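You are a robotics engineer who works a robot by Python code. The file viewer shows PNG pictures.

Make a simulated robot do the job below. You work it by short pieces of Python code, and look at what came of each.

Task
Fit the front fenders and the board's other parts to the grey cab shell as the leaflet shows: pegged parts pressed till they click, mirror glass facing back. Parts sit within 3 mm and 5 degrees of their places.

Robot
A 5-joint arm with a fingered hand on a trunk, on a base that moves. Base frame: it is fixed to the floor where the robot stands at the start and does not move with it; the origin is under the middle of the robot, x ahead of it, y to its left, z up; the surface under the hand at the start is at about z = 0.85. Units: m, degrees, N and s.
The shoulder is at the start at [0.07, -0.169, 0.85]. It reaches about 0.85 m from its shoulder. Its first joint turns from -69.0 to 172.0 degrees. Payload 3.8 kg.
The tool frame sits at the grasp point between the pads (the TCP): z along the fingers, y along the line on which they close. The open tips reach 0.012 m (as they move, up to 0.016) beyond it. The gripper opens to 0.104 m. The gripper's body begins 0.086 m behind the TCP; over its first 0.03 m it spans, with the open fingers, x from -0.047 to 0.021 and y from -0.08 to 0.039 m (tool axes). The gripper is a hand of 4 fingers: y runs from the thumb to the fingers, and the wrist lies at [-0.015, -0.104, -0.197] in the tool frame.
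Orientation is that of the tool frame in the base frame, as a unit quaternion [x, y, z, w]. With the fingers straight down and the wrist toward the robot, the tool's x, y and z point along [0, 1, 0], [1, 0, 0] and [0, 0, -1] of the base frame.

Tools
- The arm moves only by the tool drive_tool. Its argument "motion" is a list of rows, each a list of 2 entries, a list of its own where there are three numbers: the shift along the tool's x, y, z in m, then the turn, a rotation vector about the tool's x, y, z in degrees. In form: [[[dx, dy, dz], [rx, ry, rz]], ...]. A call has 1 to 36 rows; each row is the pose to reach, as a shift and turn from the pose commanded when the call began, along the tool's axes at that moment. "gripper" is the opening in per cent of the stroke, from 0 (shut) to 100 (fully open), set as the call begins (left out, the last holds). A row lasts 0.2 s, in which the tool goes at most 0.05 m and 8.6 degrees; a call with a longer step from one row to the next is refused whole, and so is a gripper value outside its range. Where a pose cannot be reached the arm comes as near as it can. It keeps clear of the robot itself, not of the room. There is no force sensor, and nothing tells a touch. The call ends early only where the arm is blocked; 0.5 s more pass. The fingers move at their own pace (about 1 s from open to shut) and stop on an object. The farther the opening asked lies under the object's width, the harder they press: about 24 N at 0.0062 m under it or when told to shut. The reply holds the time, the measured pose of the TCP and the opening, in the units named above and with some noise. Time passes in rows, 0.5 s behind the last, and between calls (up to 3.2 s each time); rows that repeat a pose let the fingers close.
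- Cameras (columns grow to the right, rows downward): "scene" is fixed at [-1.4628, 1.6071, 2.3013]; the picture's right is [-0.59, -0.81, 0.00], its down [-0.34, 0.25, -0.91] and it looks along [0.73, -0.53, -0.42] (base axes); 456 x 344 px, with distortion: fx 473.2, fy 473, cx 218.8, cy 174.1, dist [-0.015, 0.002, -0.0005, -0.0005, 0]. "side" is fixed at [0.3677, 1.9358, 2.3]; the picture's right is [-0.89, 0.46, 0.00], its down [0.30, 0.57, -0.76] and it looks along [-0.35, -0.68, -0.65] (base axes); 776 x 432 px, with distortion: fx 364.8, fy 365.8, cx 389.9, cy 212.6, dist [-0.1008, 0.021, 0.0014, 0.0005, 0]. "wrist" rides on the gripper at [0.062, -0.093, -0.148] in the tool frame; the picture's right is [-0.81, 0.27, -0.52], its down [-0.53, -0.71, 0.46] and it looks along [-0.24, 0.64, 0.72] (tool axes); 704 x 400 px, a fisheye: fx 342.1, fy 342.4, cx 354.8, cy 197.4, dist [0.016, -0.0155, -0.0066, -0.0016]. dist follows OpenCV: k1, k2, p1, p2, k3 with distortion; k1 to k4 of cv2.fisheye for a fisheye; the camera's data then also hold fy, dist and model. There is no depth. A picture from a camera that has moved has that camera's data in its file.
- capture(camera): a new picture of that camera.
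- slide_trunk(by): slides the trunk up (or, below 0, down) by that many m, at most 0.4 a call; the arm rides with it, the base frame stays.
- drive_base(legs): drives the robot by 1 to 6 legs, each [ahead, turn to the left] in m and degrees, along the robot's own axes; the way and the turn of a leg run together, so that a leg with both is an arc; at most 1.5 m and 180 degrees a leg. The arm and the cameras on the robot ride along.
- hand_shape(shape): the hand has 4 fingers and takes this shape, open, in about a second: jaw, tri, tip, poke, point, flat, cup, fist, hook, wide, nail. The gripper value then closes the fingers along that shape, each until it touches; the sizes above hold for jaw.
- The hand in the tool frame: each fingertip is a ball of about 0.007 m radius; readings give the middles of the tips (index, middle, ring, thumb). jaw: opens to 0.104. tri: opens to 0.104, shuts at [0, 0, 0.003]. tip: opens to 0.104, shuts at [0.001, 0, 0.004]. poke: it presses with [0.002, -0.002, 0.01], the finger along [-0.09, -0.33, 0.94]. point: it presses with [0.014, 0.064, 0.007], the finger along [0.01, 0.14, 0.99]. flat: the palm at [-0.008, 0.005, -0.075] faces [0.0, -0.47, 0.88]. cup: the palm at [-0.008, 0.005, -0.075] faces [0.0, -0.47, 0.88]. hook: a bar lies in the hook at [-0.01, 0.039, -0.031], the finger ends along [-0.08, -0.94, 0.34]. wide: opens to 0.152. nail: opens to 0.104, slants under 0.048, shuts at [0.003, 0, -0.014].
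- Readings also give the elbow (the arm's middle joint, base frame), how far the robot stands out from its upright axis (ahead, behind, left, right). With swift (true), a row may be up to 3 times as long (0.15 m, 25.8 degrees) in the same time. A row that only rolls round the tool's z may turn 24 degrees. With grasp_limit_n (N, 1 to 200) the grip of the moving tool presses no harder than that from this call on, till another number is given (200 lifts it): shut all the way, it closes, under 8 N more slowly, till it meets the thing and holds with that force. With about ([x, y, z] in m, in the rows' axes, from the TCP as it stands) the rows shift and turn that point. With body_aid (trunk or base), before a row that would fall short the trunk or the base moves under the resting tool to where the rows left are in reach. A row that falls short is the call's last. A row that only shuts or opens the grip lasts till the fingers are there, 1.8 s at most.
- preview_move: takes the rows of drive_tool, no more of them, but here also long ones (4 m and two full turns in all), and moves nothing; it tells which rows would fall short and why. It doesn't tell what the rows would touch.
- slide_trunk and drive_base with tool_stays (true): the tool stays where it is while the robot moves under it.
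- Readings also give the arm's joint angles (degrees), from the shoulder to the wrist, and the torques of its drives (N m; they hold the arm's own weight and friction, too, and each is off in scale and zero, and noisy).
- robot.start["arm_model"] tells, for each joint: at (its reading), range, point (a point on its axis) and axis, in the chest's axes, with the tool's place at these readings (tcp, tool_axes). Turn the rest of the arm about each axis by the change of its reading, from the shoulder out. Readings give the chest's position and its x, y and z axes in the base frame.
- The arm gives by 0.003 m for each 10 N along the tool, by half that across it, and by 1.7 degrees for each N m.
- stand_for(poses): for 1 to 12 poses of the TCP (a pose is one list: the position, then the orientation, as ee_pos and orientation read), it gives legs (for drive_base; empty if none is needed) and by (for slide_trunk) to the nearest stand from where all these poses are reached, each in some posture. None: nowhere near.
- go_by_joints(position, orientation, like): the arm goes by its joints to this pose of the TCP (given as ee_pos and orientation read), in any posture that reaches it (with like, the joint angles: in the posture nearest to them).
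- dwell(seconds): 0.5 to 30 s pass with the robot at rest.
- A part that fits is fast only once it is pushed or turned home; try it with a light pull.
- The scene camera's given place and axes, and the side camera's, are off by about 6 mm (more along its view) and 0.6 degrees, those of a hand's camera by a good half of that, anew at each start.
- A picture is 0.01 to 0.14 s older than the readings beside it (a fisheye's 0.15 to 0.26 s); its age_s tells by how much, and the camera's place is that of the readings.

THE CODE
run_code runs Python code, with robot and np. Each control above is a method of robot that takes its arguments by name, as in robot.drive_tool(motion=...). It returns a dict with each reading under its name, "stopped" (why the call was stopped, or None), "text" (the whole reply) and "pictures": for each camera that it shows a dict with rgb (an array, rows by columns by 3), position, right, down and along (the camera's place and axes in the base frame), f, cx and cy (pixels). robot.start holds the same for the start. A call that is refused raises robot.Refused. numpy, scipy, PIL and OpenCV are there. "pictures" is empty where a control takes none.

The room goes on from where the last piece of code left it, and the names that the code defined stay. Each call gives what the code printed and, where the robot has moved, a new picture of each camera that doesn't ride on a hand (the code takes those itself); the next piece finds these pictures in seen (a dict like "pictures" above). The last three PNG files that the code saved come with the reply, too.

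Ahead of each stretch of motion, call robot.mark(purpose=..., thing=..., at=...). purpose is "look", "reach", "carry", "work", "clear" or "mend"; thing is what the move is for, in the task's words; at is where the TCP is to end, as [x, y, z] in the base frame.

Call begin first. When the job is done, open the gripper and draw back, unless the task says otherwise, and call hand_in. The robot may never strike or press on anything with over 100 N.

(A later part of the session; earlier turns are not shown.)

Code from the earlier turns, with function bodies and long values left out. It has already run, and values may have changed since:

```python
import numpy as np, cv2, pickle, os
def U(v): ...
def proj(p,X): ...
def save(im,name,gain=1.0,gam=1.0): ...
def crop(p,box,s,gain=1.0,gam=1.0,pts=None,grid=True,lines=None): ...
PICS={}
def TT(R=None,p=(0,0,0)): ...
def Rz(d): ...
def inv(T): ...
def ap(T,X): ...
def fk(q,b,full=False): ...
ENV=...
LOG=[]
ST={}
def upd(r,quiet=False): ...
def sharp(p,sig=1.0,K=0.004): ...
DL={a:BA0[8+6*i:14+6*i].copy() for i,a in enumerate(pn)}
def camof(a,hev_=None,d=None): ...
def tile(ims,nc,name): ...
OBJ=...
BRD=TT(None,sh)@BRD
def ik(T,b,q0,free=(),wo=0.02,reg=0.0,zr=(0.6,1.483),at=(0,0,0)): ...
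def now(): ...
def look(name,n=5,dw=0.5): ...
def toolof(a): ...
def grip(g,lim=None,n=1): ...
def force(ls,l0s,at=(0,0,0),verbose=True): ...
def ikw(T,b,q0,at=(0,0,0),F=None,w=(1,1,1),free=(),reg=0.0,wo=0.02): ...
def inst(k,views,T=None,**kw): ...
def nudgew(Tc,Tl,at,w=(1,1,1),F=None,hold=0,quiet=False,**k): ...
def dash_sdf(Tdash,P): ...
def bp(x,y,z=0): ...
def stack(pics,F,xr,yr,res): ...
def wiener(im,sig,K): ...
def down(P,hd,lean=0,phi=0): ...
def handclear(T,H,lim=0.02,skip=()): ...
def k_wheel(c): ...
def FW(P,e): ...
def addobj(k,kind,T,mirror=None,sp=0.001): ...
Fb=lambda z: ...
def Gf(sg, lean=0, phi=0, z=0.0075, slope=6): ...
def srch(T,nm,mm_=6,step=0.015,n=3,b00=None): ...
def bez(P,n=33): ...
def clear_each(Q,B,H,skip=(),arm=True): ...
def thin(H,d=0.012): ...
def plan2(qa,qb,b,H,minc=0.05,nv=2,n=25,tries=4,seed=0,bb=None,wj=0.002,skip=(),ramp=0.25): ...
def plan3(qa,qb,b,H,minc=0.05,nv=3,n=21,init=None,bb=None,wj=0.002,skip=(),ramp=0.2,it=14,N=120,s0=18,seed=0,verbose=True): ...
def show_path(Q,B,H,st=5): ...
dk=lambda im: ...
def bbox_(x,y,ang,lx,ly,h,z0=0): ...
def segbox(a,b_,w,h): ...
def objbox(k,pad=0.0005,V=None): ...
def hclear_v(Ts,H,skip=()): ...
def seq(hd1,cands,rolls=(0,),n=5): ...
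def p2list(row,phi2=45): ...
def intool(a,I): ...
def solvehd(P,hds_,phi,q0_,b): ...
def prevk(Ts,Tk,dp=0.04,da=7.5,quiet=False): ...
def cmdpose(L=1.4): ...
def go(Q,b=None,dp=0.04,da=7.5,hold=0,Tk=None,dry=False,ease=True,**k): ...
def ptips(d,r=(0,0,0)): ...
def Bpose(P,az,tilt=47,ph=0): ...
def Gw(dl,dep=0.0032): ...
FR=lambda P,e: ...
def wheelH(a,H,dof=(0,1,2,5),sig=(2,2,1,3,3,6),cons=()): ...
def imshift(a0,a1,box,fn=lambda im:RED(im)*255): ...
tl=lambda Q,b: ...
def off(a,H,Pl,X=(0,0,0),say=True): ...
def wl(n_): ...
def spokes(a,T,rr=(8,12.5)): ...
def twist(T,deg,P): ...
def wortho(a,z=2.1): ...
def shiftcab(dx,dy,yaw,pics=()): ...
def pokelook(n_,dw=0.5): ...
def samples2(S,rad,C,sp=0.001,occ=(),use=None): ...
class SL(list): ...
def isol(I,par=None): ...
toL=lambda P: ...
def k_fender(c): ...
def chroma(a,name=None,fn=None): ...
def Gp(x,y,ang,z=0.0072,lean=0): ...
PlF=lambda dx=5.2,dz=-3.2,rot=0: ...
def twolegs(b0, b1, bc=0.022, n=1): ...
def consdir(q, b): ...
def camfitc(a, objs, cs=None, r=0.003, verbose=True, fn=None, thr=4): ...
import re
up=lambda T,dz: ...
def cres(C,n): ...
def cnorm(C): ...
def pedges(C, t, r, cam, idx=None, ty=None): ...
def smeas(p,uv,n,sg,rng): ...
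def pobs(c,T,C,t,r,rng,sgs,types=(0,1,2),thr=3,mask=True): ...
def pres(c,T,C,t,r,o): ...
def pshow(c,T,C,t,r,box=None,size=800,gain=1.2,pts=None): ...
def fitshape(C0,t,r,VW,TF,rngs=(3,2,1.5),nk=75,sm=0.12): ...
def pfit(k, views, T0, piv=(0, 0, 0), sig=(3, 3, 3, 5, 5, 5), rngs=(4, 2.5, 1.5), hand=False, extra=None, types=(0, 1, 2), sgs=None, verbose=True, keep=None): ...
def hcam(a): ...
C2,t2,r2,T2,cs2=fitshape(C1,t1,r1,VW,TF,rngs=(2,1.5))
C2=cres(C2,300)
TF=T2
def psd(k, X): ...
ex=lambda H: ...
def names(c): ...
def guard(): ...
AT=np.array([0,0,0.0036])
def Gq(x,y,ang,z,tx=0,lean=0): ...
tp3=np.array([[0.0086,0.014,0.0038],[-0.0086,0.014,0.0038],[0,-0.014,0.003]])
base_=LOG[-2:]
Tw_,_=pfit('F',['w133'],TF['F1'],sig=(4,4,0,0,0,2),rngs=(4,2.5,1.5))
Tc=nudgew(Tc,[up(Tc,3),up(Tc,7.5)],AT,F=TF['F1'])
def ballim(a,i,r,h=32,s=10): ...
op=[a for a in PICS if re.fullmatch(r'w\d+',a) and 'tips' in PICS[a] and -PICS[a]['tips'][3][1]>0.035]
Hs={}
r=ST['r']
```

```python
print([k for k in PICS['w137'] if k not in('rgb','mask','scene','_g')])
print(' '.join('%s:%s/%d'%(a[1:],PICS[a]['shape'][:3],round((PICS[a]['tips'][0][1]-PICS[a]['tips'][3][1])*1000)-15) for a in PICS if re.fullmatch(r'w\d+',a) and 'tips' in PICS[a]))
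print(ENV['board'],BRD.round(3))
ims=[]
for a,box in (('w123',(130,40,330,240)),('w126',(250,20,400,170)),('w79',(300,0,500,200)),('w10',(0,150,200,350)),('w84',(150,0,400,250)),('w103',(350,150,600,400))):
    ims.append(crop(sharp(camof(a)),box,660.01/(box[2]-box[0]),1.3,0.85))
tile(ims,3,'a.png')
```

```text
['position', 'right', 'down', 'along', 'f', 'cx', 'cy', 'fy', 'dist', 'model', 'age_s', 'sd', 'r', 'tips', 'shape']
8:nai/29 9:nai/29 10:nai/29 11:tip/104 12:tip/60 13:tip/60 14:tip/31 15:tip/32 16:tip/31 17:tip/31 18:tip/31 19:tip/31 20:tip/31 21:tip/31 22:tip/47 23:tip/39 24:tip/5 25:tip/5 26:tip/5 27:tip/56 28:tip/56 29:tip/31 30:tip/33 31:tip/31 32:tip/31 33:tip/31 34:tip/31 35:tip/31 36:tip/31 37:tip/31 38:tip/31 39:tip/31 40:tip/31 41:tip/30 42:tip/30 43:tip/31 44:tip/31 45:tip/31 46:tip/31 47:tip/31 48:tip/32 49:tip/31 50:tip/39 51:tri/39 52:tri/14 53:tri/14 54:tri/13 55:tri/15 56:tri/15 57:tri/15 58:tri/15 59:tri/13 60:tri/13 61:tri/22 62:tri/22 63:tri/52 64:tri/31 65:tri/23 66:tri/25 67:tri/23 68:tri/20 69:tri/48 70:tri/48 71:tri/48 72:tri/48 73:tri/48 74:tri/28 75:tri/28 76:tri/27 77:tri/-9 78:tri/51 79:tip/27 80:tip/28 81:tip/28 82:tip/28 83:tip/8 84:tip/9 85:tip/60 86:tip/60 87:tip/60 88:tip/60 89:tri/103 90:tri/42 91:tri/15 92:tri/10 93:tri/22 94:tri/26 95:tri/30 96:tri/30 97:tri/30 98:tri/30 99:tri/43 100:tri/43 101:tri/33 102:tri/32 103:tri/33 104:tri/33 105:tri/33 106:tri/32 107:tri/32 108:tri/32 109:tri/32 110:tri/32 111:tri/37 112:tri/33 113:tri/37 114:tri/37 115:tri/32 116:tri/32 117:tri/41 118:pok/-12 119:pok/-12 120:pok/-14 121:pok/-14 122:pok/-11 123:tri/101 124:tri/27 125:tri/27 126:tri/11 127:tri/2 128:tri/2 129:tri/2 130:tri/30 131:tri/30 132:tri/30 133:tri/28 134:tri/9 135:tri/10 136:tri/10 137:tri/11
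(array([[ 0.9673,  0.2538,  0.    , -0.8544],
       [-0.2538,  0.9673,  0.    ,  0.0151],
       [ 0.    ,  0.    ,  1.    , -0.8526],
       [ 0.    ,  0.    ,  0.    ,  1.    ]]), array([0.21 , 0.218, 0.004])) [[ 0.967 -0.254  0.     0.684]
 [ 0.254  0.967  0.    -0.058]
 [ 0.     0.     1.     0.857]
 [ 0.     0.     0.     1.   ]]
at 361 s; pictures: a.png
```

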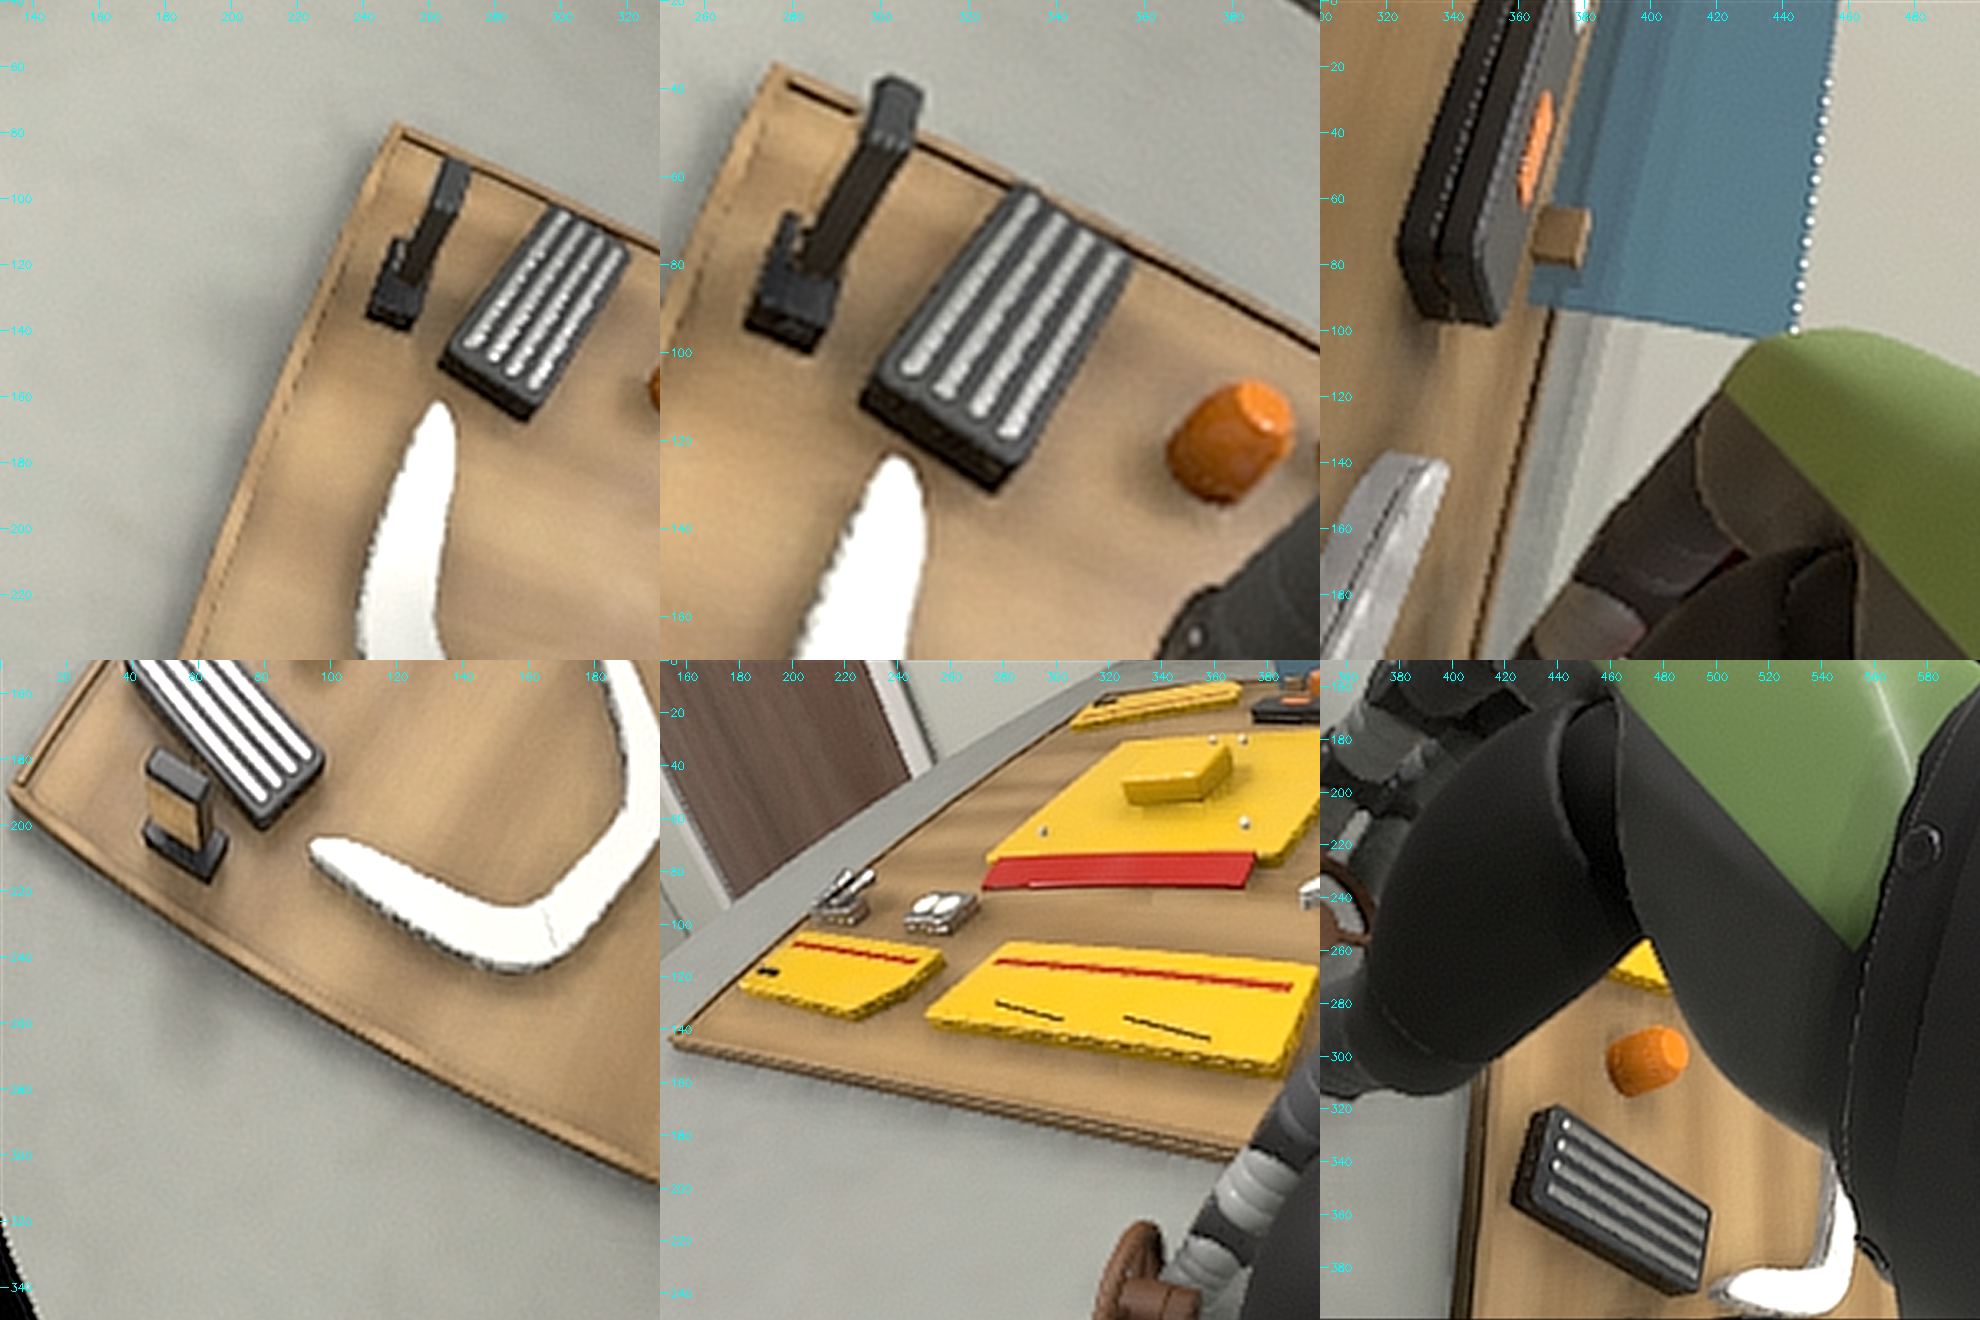

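```python
def tt(a):
    r=PICS[a]['r']; return r['t'] if isinstance(r,dict) else r
grp=[['w14','w15','w16','w17'],['w29','w30','w31','w32'],['w52','w53','w54','w55'],['w74','w75','w76','w77'],['w101','w103','w105','w107']]
ims=[]
for g in grp:
    for a in g:
        im=crop(sharp(camof(a)),(270,170,430,330),2.5,1.4,0.85); cv2.putText(im,'%s t%.1f w%.1f'%(a,tt(a),PICS[a]['r']['gripper_width']*1000),(30,44),0,0.7,(255,255,0),2); ims.append(im)
tile(ims,4,'a.png')
```

```text
at 361 s; pictures: a.png
```

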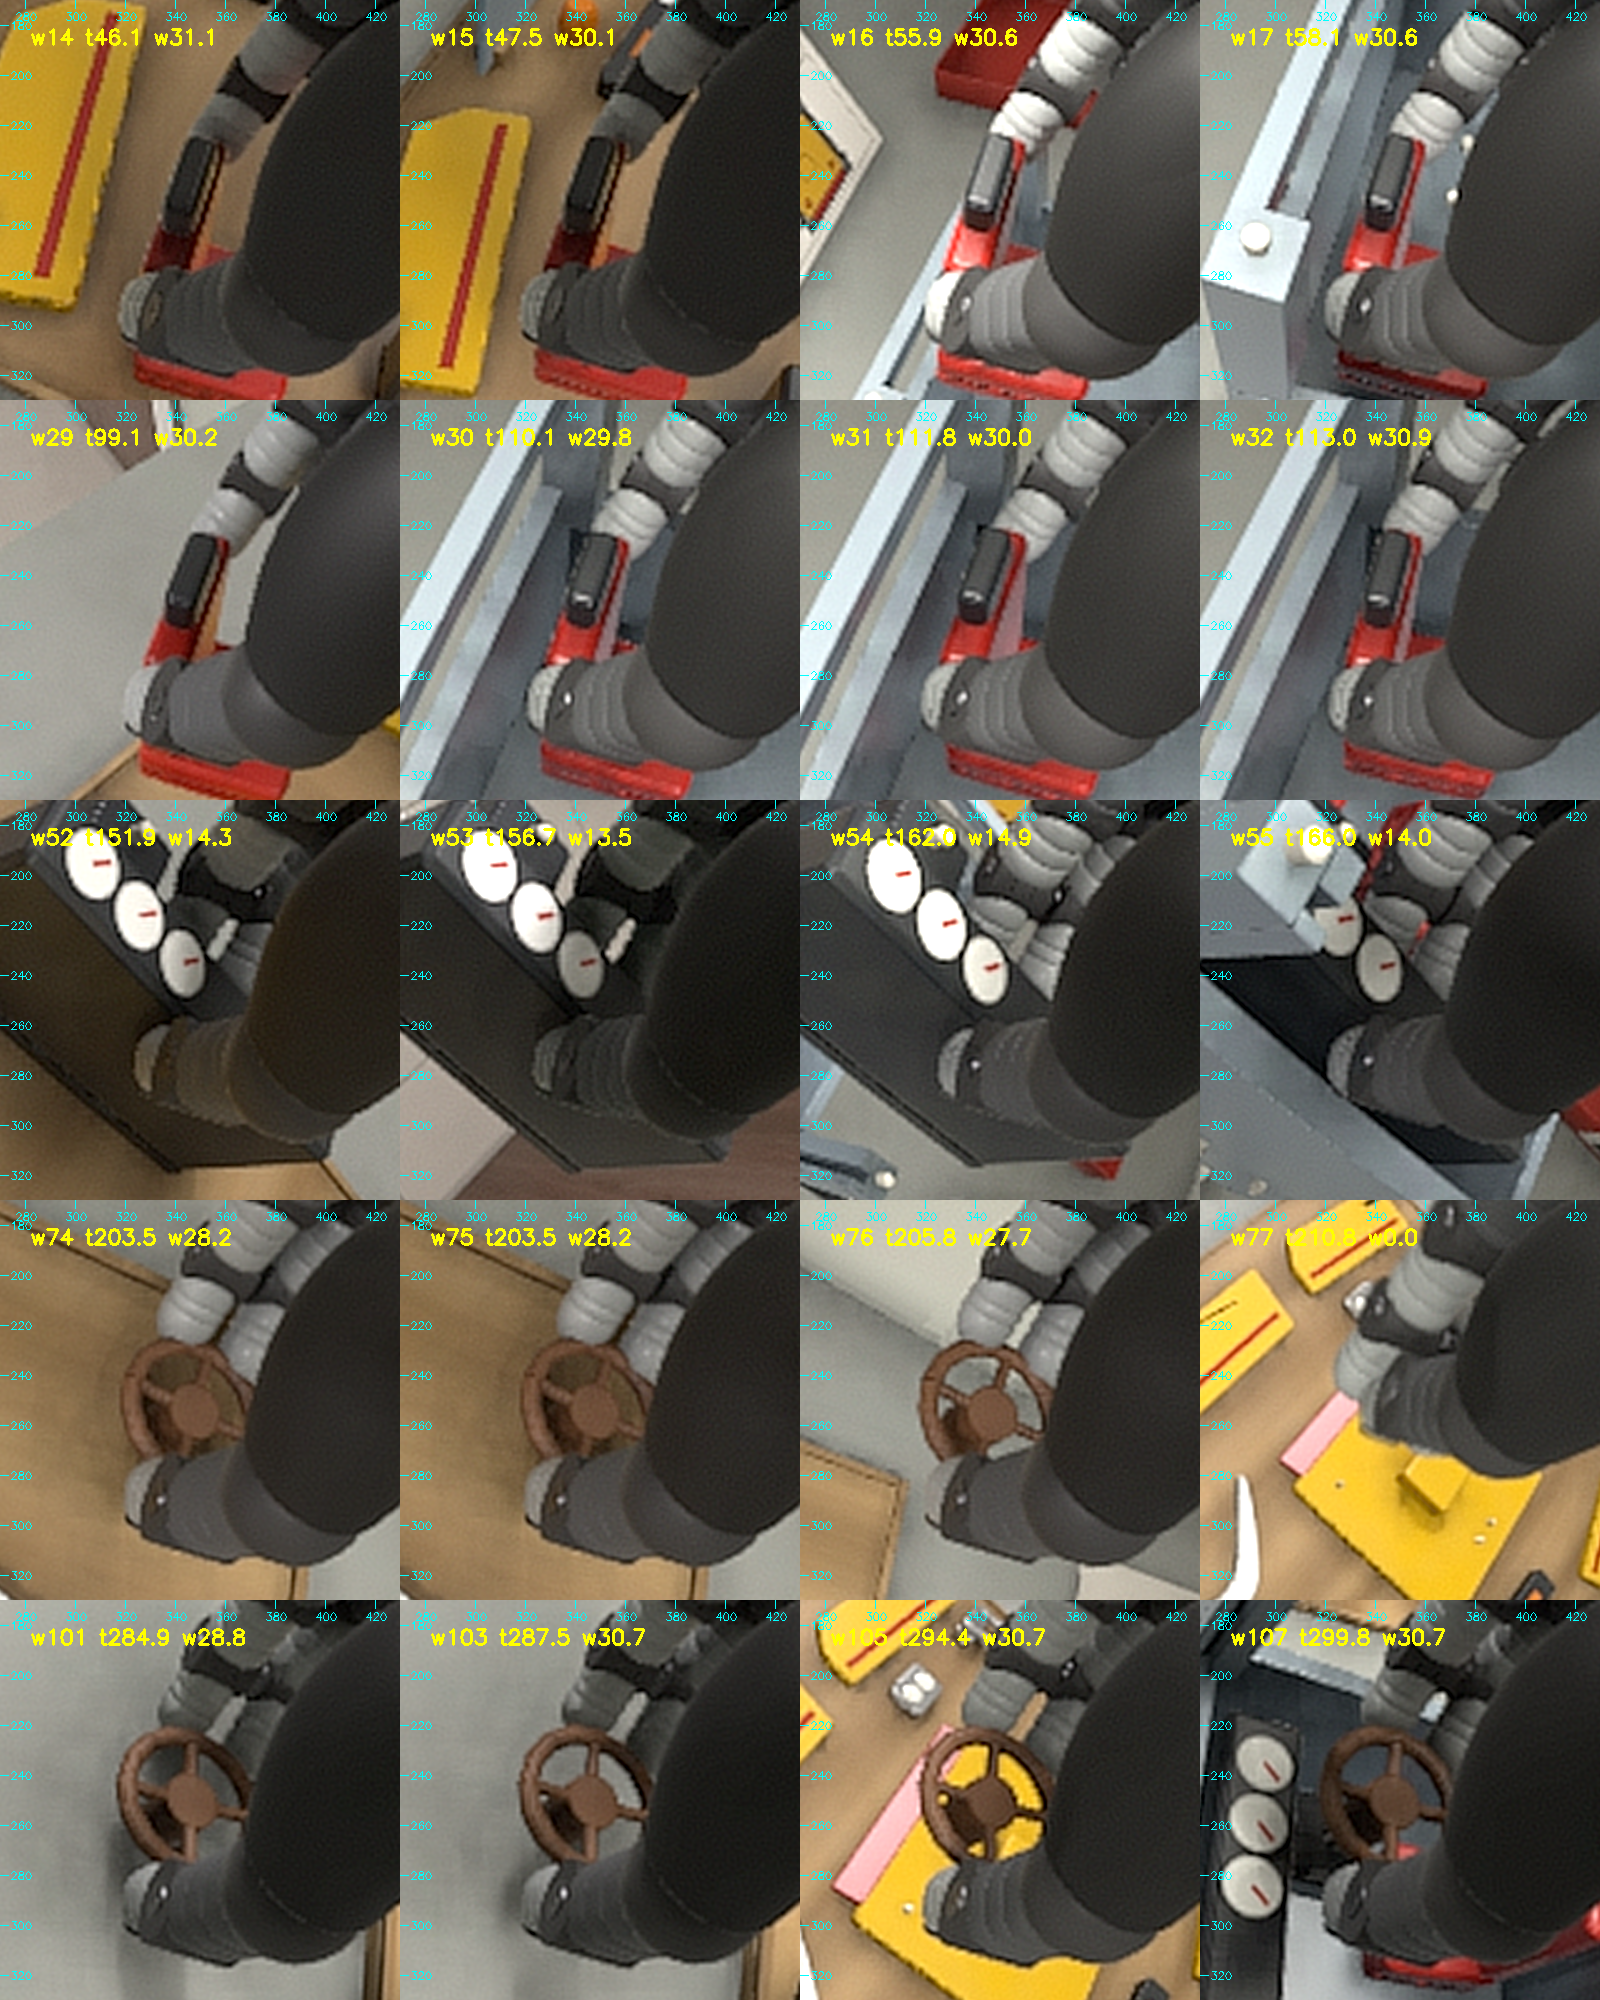

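```python
guard()
camfitc('w137',['panel','roof','grille','hl2'],verbose=False)
Tw_,_=pfit('F',['w137'],TF['F1'],sig=(4,4,0,0,0,4),rngs=(4,2.5,1.5)); TF['F1']=Tw_; OBJ['F1']['T']=Tw_.copy()
Gt=TF['F1']@Gq(-3,1.9,181.3,8.3,tx=2.3)
dT_=TT(None,Tc[:3,3]-toolof('w137')[:3,3]); print(dT_[:3,3]*1000)
q,b_,d,a=ik(dT_@Gt,ST['bb'],ST['q'],free=[3],at=AT); print(q,b_,d,a,(ap(inv(TF['F1'])@inv(dT_)@fk(q,b_),tp3)*1000).round(1))
print((ap(inv(TF['F1'])@toolof('w137'),tp3)*1000).round(1))
```

```text
pfit F ['w137'] n 191 med 0.22 score 149 d [ 0.61 -0.09  0.54] sd [0.16 0.08 0.19]
[-0.0125  2.9329 -1.0821]
[-66.     132.1628  55.1812  82.3644  31.1119] [ 0.2186 -0.1679 67.4815  1.1487] 0.008910798623599062 0.5587283492283714 [[  5.8 -11.9   7.6]
 [-11.4 -12.2   7.7]
 [ -3.3  15.9   9.4]]
[[  5.2 -12.4  14.5]
 [-12.  -12.6  14.4]
 [ -3.7  15.5  13.6]]
at 361 s; pictures: none, as the robot has not moved
```

```python
robot.mark(purpose='mend',thing='front fender (right)',at=[float(x) for x in Gt[:3,3]])
upd(robot.slide_trunk(by=0.05)); ST['bb']=ST['b'].copy(); Tc=cmdpose()
Tc=nudgew(Tc,[dT_@up(Gt,z) for z in (42,24,11,4,0,-2)],AT,F=TF['F1'],gripper=20)
look('w138'); camfitc('w138',['panel','roof','grille','hl2'],verbose=False)
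Tw_,_=pfit('F',['w138'],TF['F1'],sig=(4,4,0,0,0,2),rngs=(4,2.5,1.5))
print('tips in fender',(ap(inv(Tw_)@toolof('w138'),tp3)*1000).round(1).tolist(),(DL['w138']*1000).round(1))
print('z read',((ap(now(),tp3)[:,2]-0.8566)*1000).round(1),'cmd',((ap(Tc,tp3)[:,2]-0.8566)*1000).round(1))
force(LOG[-2:],base_,AT)
save(pshow(camof('w138'),Tw_,C2,t2,r2,size=800,box=(230,100,430,300)),'a.png')
```

```text
t 361.9 stop None tcp [0.8251, 0.0644, 0.9222] q [-60.5 131.8  49.7  95.9  34.8] b [ 0.2183 -0.1671 67.4921  1.1315] w 0.0126 tq [13.73  6.4  -2.13  0.84  0.01]
end q [-65.2 132.1  53.5  86.   31.8] mm 0.00 deg [-1.8  -0.17 -0.24]
nudge t 363.5 None w 0.0189 tq [10.97  5.54 -1.13 -0.22 -0.1 ] []
 pfit F ['w138'] n 197 med 0.20 score 161 d [-0.17  0.37 -0.48] sd [0.14 0.07 0.16]
tips in fender [[6.3, -11.9, 8.6], [-10.9, -12.4, 8.5], [-3.1, 15.8, 9.6]] [ 0.1 -1.8 -0.8 -0.3 -2.2 -0.6]
z read [7.4 7.4 8.4] cmd [4.9 4.9 6. ]
t 364.0 hand pushes (cab axes) [ 2.4 -1.4 -7.4] res [ 0.63 -0.77  0.4  -0.01 -0.05]
at 364 s; pictures: scene, side, a.png
```

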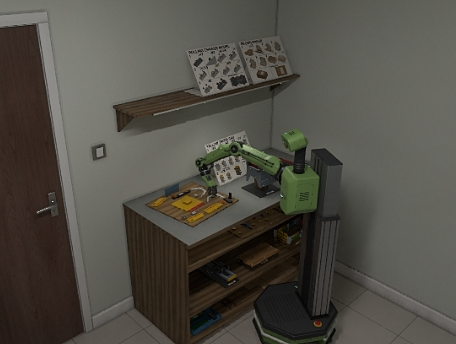

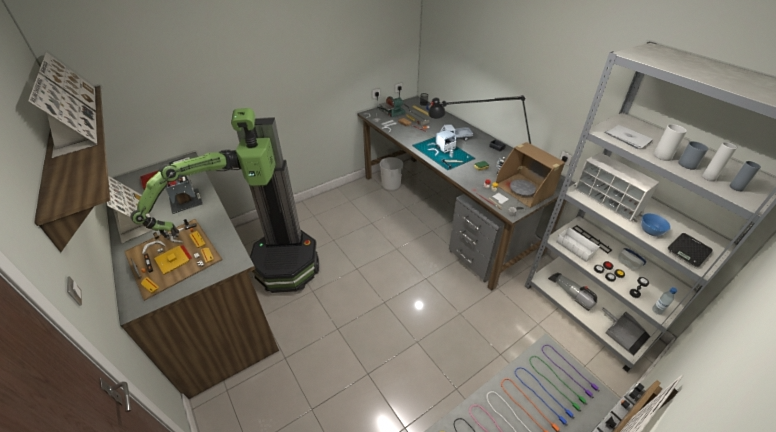

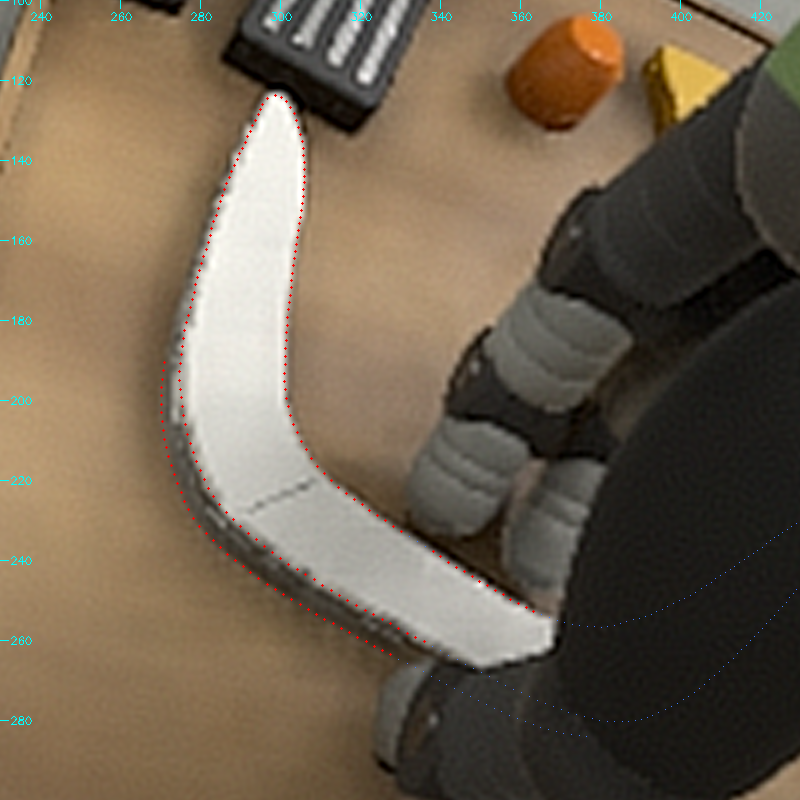

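```python
TF['F1']=Tw_
robot.mark(purpose='reach',thing='front fender (right)',at=[float(x) for x in Tc[:3,3]])
grip(0,5)
look('w139')
force(LOG[-2:],base_,AT)
print(ST['r']['gripper_width'],PICS['w139']['tips'][[0,1,3]]*1000,((ap(now(),tp3)[:,2]-0.8566)*1000).round(1))
print(imshift('w138','w139',(350,95,400,140)),imshift('w138','w139',(280,125,315,165)),imshift('w138','w139',(275,205,320,240)))
tile([crop(sharp(camof(a)),(280,180,400,300),8,1.4,0.85) for a in ('w138','w139')],2,'a.png')
```

```text
grip t 365.1 w 0.0109 tips [0.0083, 0.0121, 0.0039] [0.0004, -0.0139, 0.003] None
t 365.6 hand pushes (cab axes) [ 3.7 -1.9 -7.4] res [ 0.44 -0.59  0.27  0.01 -0.05]
0.0091 [[  8.3  12.1   3.9]
 [ -8.   11.3   3. ]
 [  0.5 -13.8   2.8]] [7.8 7.7 8.7]
(array([-0.7,  0.9]), 0.99) (array([2.9, 1. ]), 0.98) (array([1.2, 0.7]), 0.99)
at 366 s; pictures: scene, side, a.png
```

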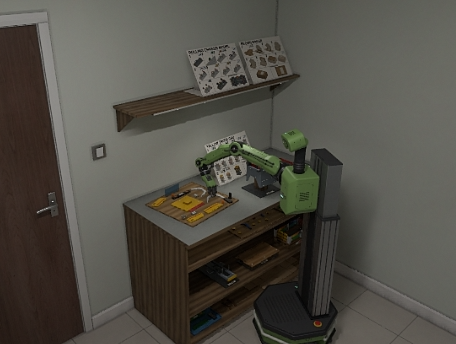

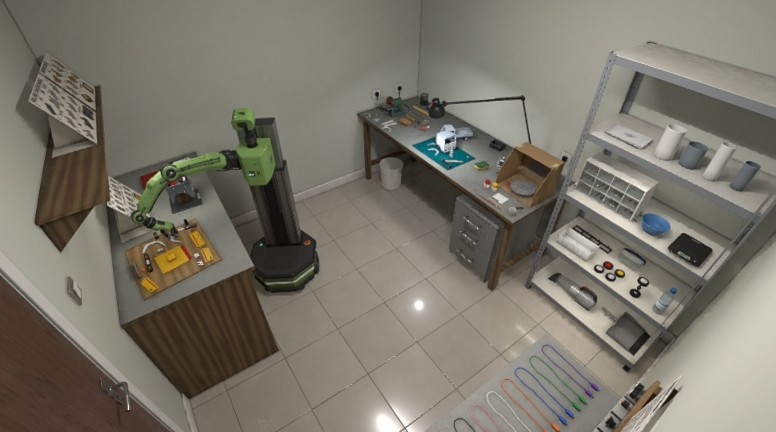

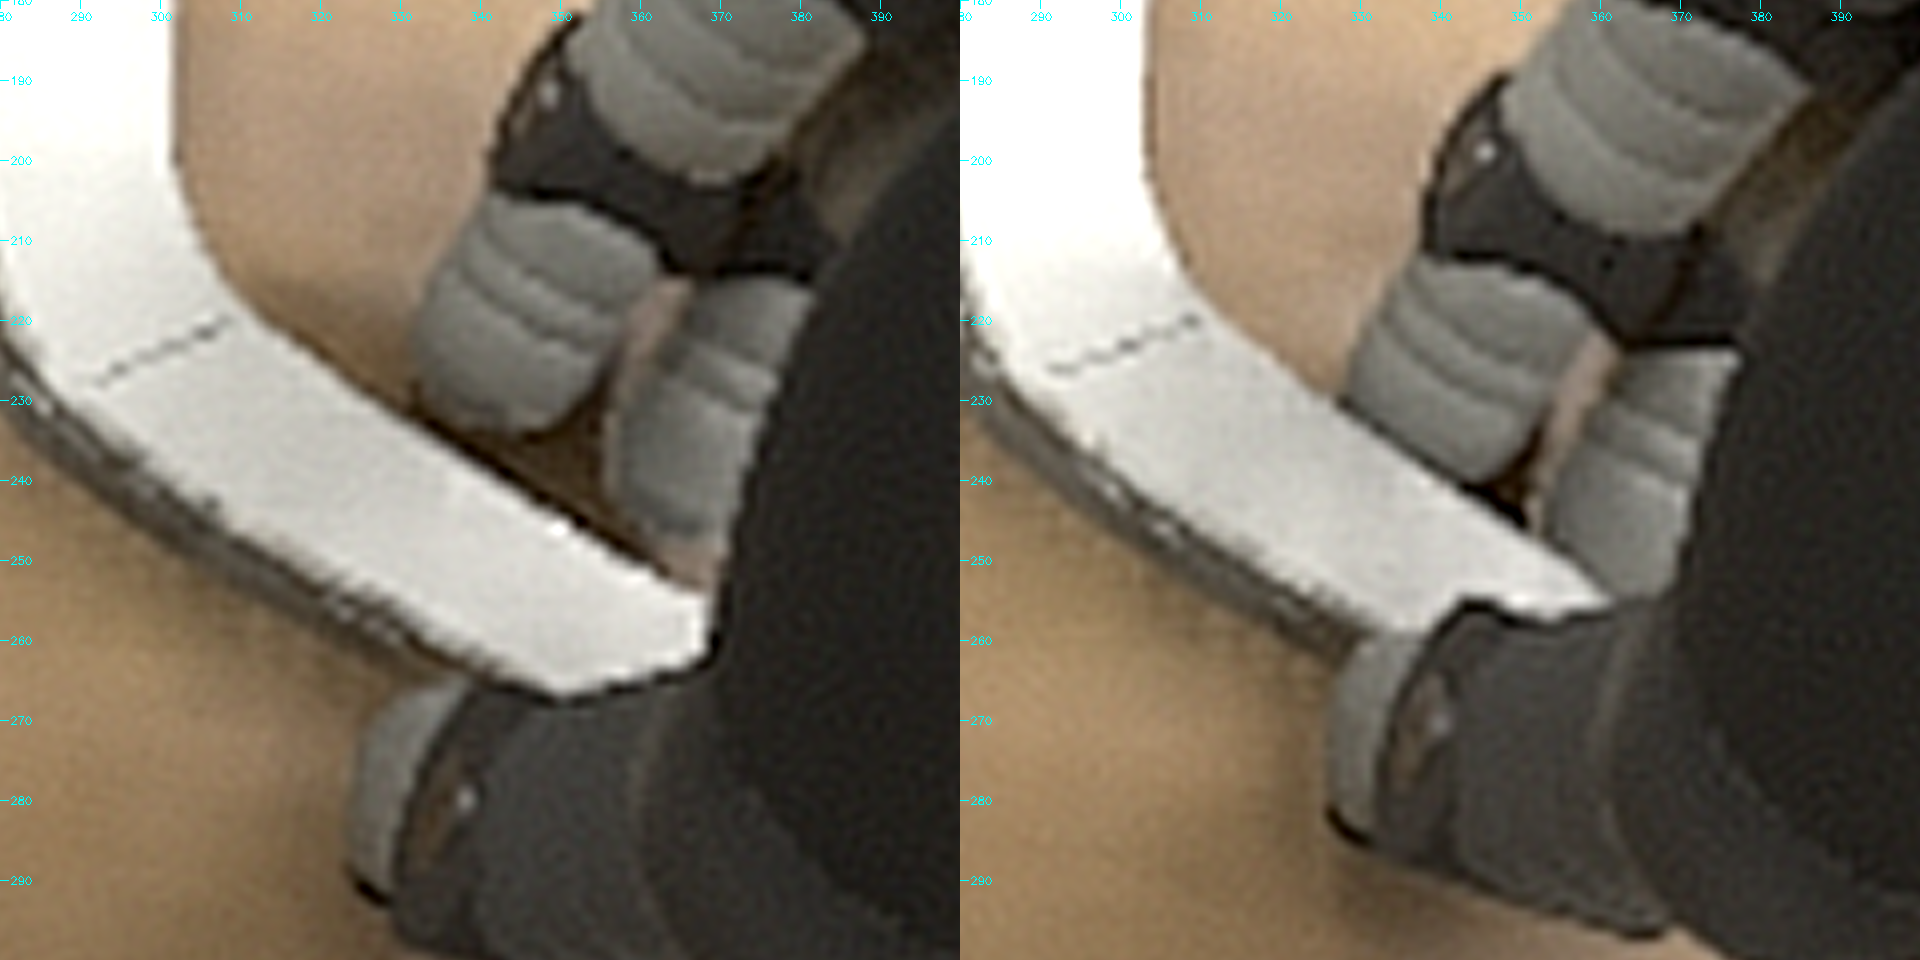

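```python
robot.mark(purpose='carry',thing='front fender (right)',at=[float(x) for x in PlF()[:3,3]])
Tc=nudgew(Tc,[up(Tc,3),up(Tc,7.5)],AT,F=TF['F1'])
look('w140'); r0=ST['r']
look('w141',dw=1.0)
for r in (r0,ST['r']): print(r['t'],r['gripper_width'],np.array(r['fingertips'])[[0,1,3]].tolist())
for a,b2 in (('w139','w140'),('w140','w141')): print(imshift(a,b2,(350,95,400,140)),imshift(a,b2,(290,135,315,165)),imshift(a,b2,(275,205,320,240)))
tile([crop(sharp(camof(a)),(250,100,400,300),4.4,1.3,0.85) for a in ('w139','w140','w141')],3,'a.png')
```

```text
end q [-64.6 132.1  52.9  87.4  32.1] mm 0.00 deg [-0.59 -0.06 -0.08]
nudge t 366.4 None w 0.0091 tq [13.9   5.7  -1.84  0.72  0.06] []
366.9 0.0091 [[0.0083, 0.0121, 0.0039], [-0.0084, 0.0099, 0.0044], [0.0, -0.0147, 0.0026]]
367.9 0.0091 [[0.0083, 0.0121, 0.0039], [-0.0084, 0.0099, 0.0044], [0.0, -0.0147, 0.0026]]
(array([-1.9,  1.7]), 0.99) (array([ 4.1, -4.7]), 0.99) (array([1. , 1.1]), 0.99)
(array([-0. ,  0.1]), 1.0) (array([-0., -0.]), 1.0) (array([0.2, 0.4]), 1.0)
at 368 s; pictures: scene, side, a.png
```

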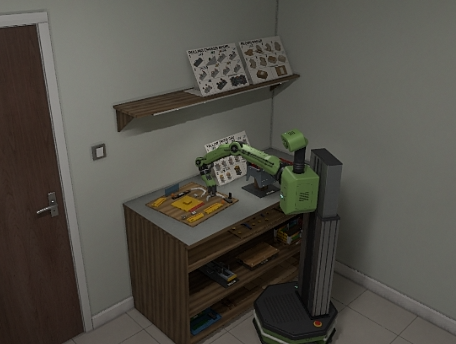

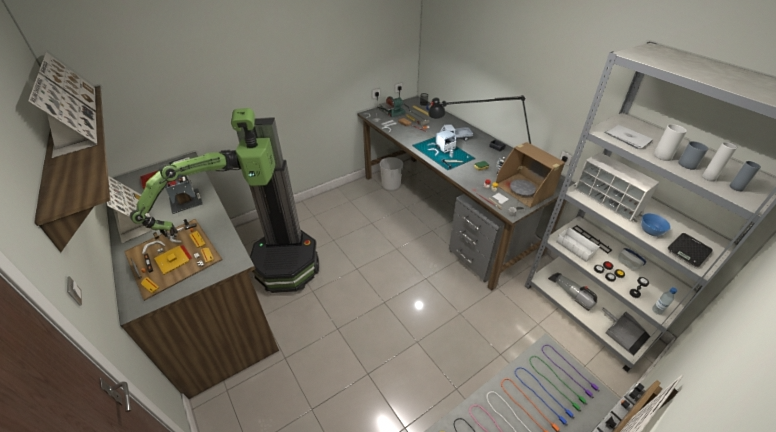

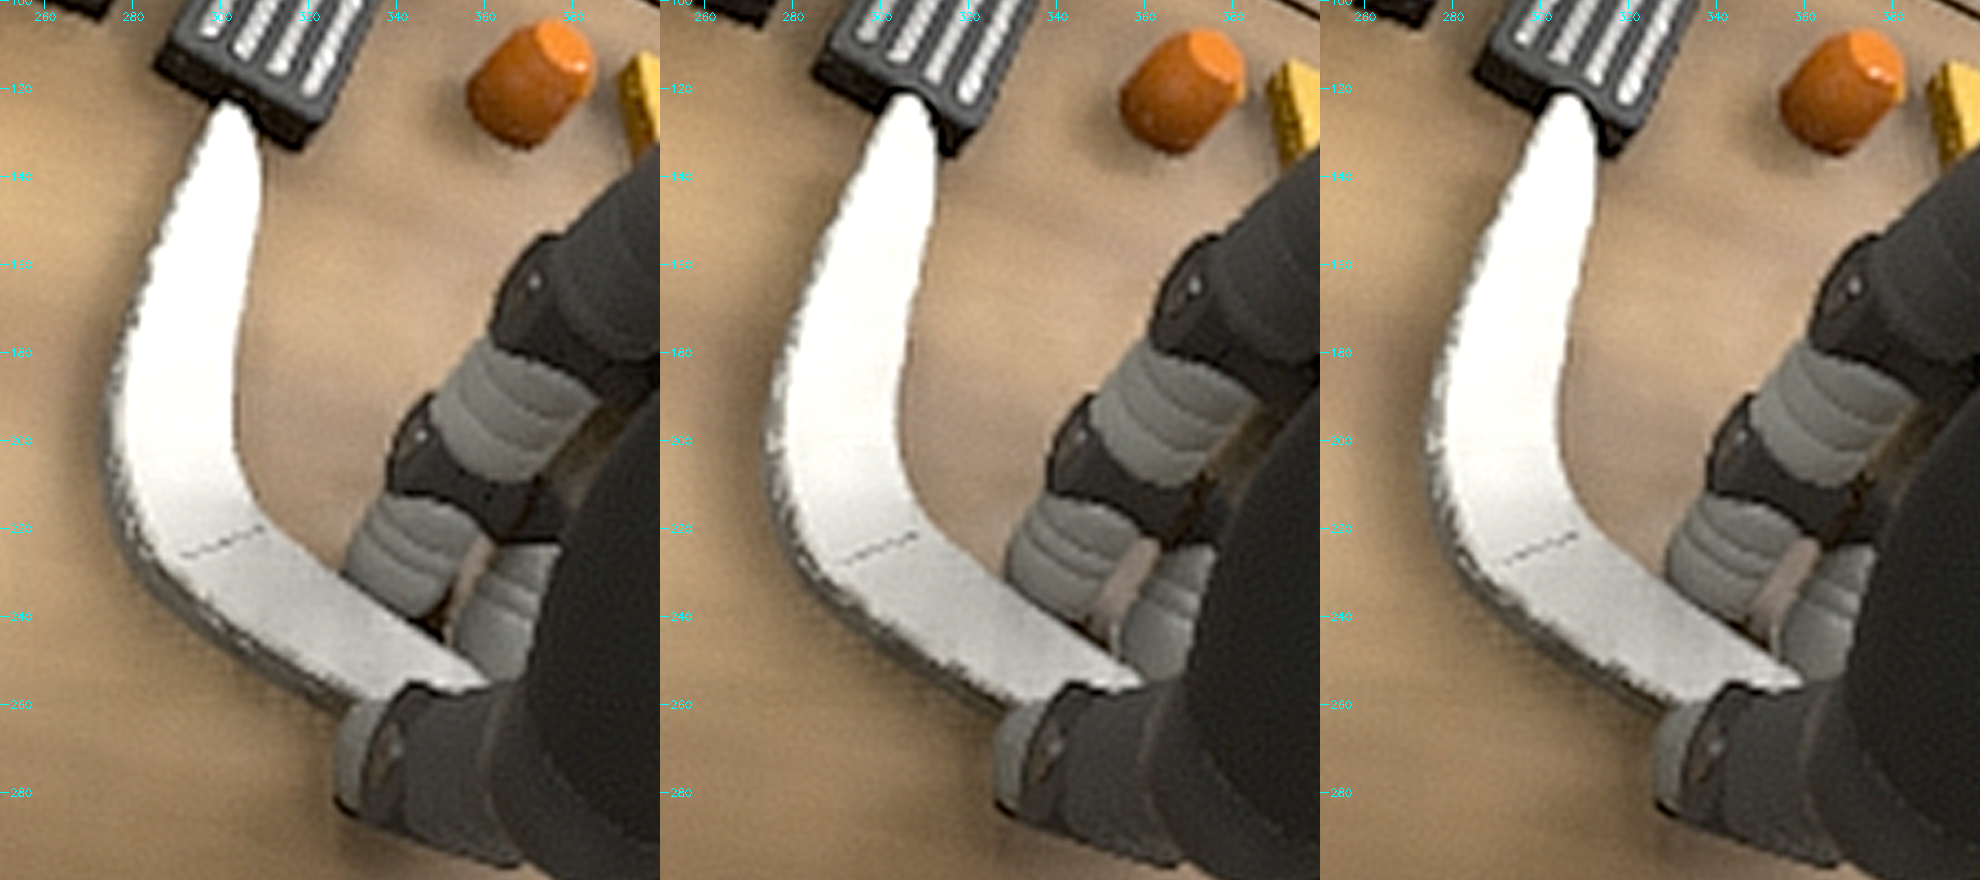

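```python
for a in ('w139','w141'): camfitc(a,['panel','roof','grille','hl2'],verbose=False); print(a,((ap(toolof(a),tp3)[:,2]-0.8566)*1000).round(1),[ (r['t'],r['ee_pos']) for r in [PICS[a]['r']]])
T139,_=pfit('F',['w139'],TF['F1'],sig=(4,4,0,0,0,4),rngs=(4,2.5,1.5))
H139=inv(toolof('w139'))@T139
H141,_=pfit('F',['w141'],H139,hand=True,sig=(2,2,1,10,4,3),rngs=(6,4,2.5,1.5),piv=(0,-0.005,0.007))
F2w,_=pfit('F',['w123','w124','w130','w132','w133','w138'],TF['F2'],sig=(2,2,0,0,0,2),rngs=(3,1.5))
E=ap(inv(T139)@F2w,np.c_[C2,0*C2[:,0]]/1000)[:,:2]*1000
im=np.full((900,1000,3),255,np.uint8); px=lambda P:np.c_[500+P[:,0]*3,560-P[:,1]*3].astype(np.int32)
cv2.polylines(im,[px(C2)],True,(255,0,0),1); cv2.polylines(im,[px(E)],True,(0,0,255),1)
for k in ['grille','hl2','panel','roof','bumper']:
    S_,_r=isol(inst(k,[]))
    for V in S_: cv2.polylines(im,[cv2.convexHull(px(ap(inv(T139)@OBJ[k]['T'],V)[:,:2]*1000))],True,(0,140,0),1)
cv2.polylines(im,[px(ap(inv(T139)@BRD,np.array([[0,0,0],[0.42,0,0],[0.42,0.436,0],[0,0.436,0]]))[:,:2]*1000)],True,(120,80,0),1)
for x in range(-150,151,50):
    cv2.putText(im,str(x),(490+3*x,890),0,0.5,(0,0,0),1); cv2.line(im,(500+3*x,0),(500+3*x,870),(220,220,220),1)
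for y in range(-100,181,50): cv2.putText(im,str(y),(2,564-3*y),0,0.5,(0,0,0),1); cv2.line(im,(30,560-3*y),(1000,560-3*y),(220,220,220),1)
tile([im,crop(sharp(camof('w141')),(150,100,550,400),2.5,1.2,0.85)],2,'a.png')
print(E[(E[:,1]<75)].round(0)[::3].tolist())
```

```text
w139 [8.9 8.8 9.8] [(365.6, [0.8235, 0.0667, 0.8675])]
w141 [11.5 11.5 12.4] [(367.9, [0.8251, 0.0647, 0.872])]
 pfit F ['w139'] n 180 med 0.22 score 142 d [-0.45 -0.36 -1.71] sd [0.16 0.08 0.19]
 pfit F ['w141'] n 169 med 0.20 score 133 d [-0.57 -0.71 -1.91 -4.79 -0.92 -0.22] sd [0.19 0.74 1.08 0.77 0.7  0.28]
 pfit F ['w123', 'w124', 'w130', 'w132', 'w133', 'w138'] n 546 med 0.61 score 266 d [-0.95 -0.67 -0.58] sd [0.12 0.07 0.11]
[[-65.0, 32.0], [-61.0, 32.0], [-57.0, 34.0], [-54.0, 36.0], [-50.0, 38.0], [-47.0, 40.0], [-44.0, 42.0], [-40.0, 45.0], [-37.0, 47.0], [-34.0, 49.0], [-30.0, 52.0], [-27.0, 54.0], [-24.0, 57.0], [-21.0, 59.0], [-18.0, 62.0], [-15.0, 65.0], [-12.0, 68.0], [-10.0, 71.0], [-8.0, 74.0], [-27.0, 72.0], [-30.0, 69.0], [-32.0, 66.0], [-35.0, 63.0], [-38.0, 60.0], [-41.0, 57.0], [-44.0, 55.0], [-47.0, 52.0], [-50.0, 49.0], [-53.0, 46.0], [-56.0, 44.0], [-59.0, 41.0], [-61.0, 38.0], [-64.0, 35.0]]
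at 368 s; pictures: a.png
```

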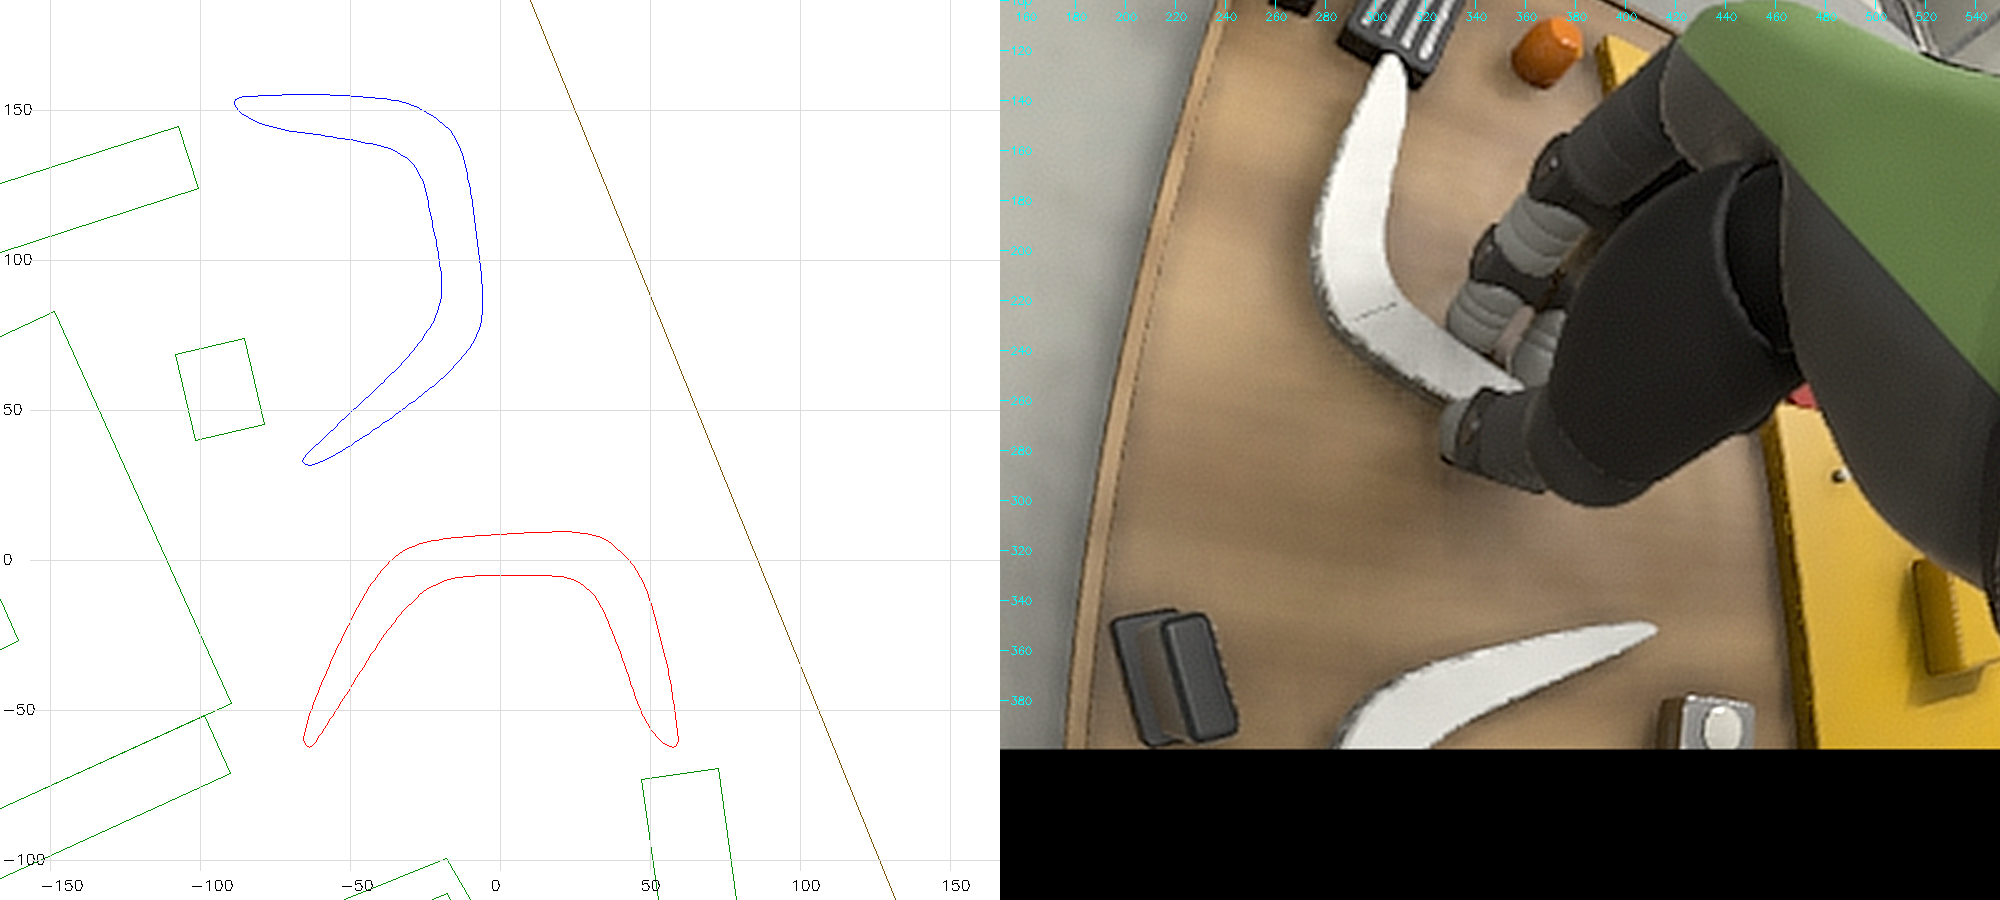

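```python
TF['F2']=F2w
Tg_=inv(T139)@toolof('w139')     # tool in the fender's frame as gripped
print('tool in fender',(ap(Tg_,tp3)*1000).round(1).tolist())
Tcg=up(Tc,-7.5); dT_=TT(None,Tc[:3,3]-toolof('w141')[:3,3]); print(dT_[:3,3]*1000)
def hop(rot,z,c=(-45.5,47),bias=-1.5):
    return T139@TT(Rz(rot),[c[0]/1000,c[1]/1000,z/1000])@TT(None,[0.003,-0.0015+bias/1000,0])
for rot in (20,30,40):
  for dz in (0,-0.03,-0.06):
    b_=ST['bb'].copy(); b_[3]+=dz
    Pn=hop(rot,8.7); q=ikw(dT_@up(Pn@Tg_,-2.5),b_,ST['q'],at=AT,F=Pn,w=(1,1,1))[0]
    print(rot,dz,q.round(1),(ap(inv(Pn)@inv(dT_)@fk(q,b_),tp3)*1000).round(1).tolist())
```

```text
tool in fender [[7.0, -12.2, 8.8], [-10.2, -13.2, 8.8], [-3.2, 15.3, 9.8]]
[-0.4776  3.3654  0.9828]
20 0 [-66.  133.9  47.1  82.   14.4] [[4.9, -12.7, 2.0], [-12.0, -12.0, 5.3], [-1.2, 14.8, 10.0]]
20 -0.03 [-66.  135.1  41.5  90.1  15.6] [[5.2, -12.7, 2.7], [-11.8, -12.2, 5.6], [-1.4, 15.0, 9.5]]
20 -0.06 [-66.  136.3  36.1  97.5  16.6] [[5.4, -12.7, 3.2], [-11.6, -12.3, 5.8], [-1.7, 15.1, 9.1]]
30 0 [-66.  133.2  46.9  82.9   6. ] [[3.8, -12.9, 1.3], [-12.7, -11.5, 5.7], [-0.3, 14.7, 10.1]]
30 -0.03 [-66.  134.5  41.4  91.    7.3] [[4.1, -13.1, 2.0], [-12.5, -11.6, 6.1], [-0.5, 14.9, 9.6]]
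30 -0.06 [-66.  135.6  35.9  98.4   8.4] [[4.3, -13.1, 2.6], [-12.4, -11.7, 6.3], [-0.7, 15.0, 9.2]]
40 0 [-66.  132.5  46.8  83.5  -2.3] [[2.7, -13.1, 0.5], [-13.5, -10.8, 5.9], [0.7, 14.4, 10.4]]
40 -0.03 [-66.  133.8  41.3  91.7  -0.9] [[2.9, -13.3, 1.2], [-13.3, -11.0, 6.4], [0.5, 14.6, 9.8]]
40 -0.06 [-66.  135.   35.8  99.1   0.2] [[3.2, -13.4, 1.8], [-13.2, -11.1, 6.7], [0.3, 14.8, 9.4]]
at 368 s; pictures: none, as the robot has not moved
```

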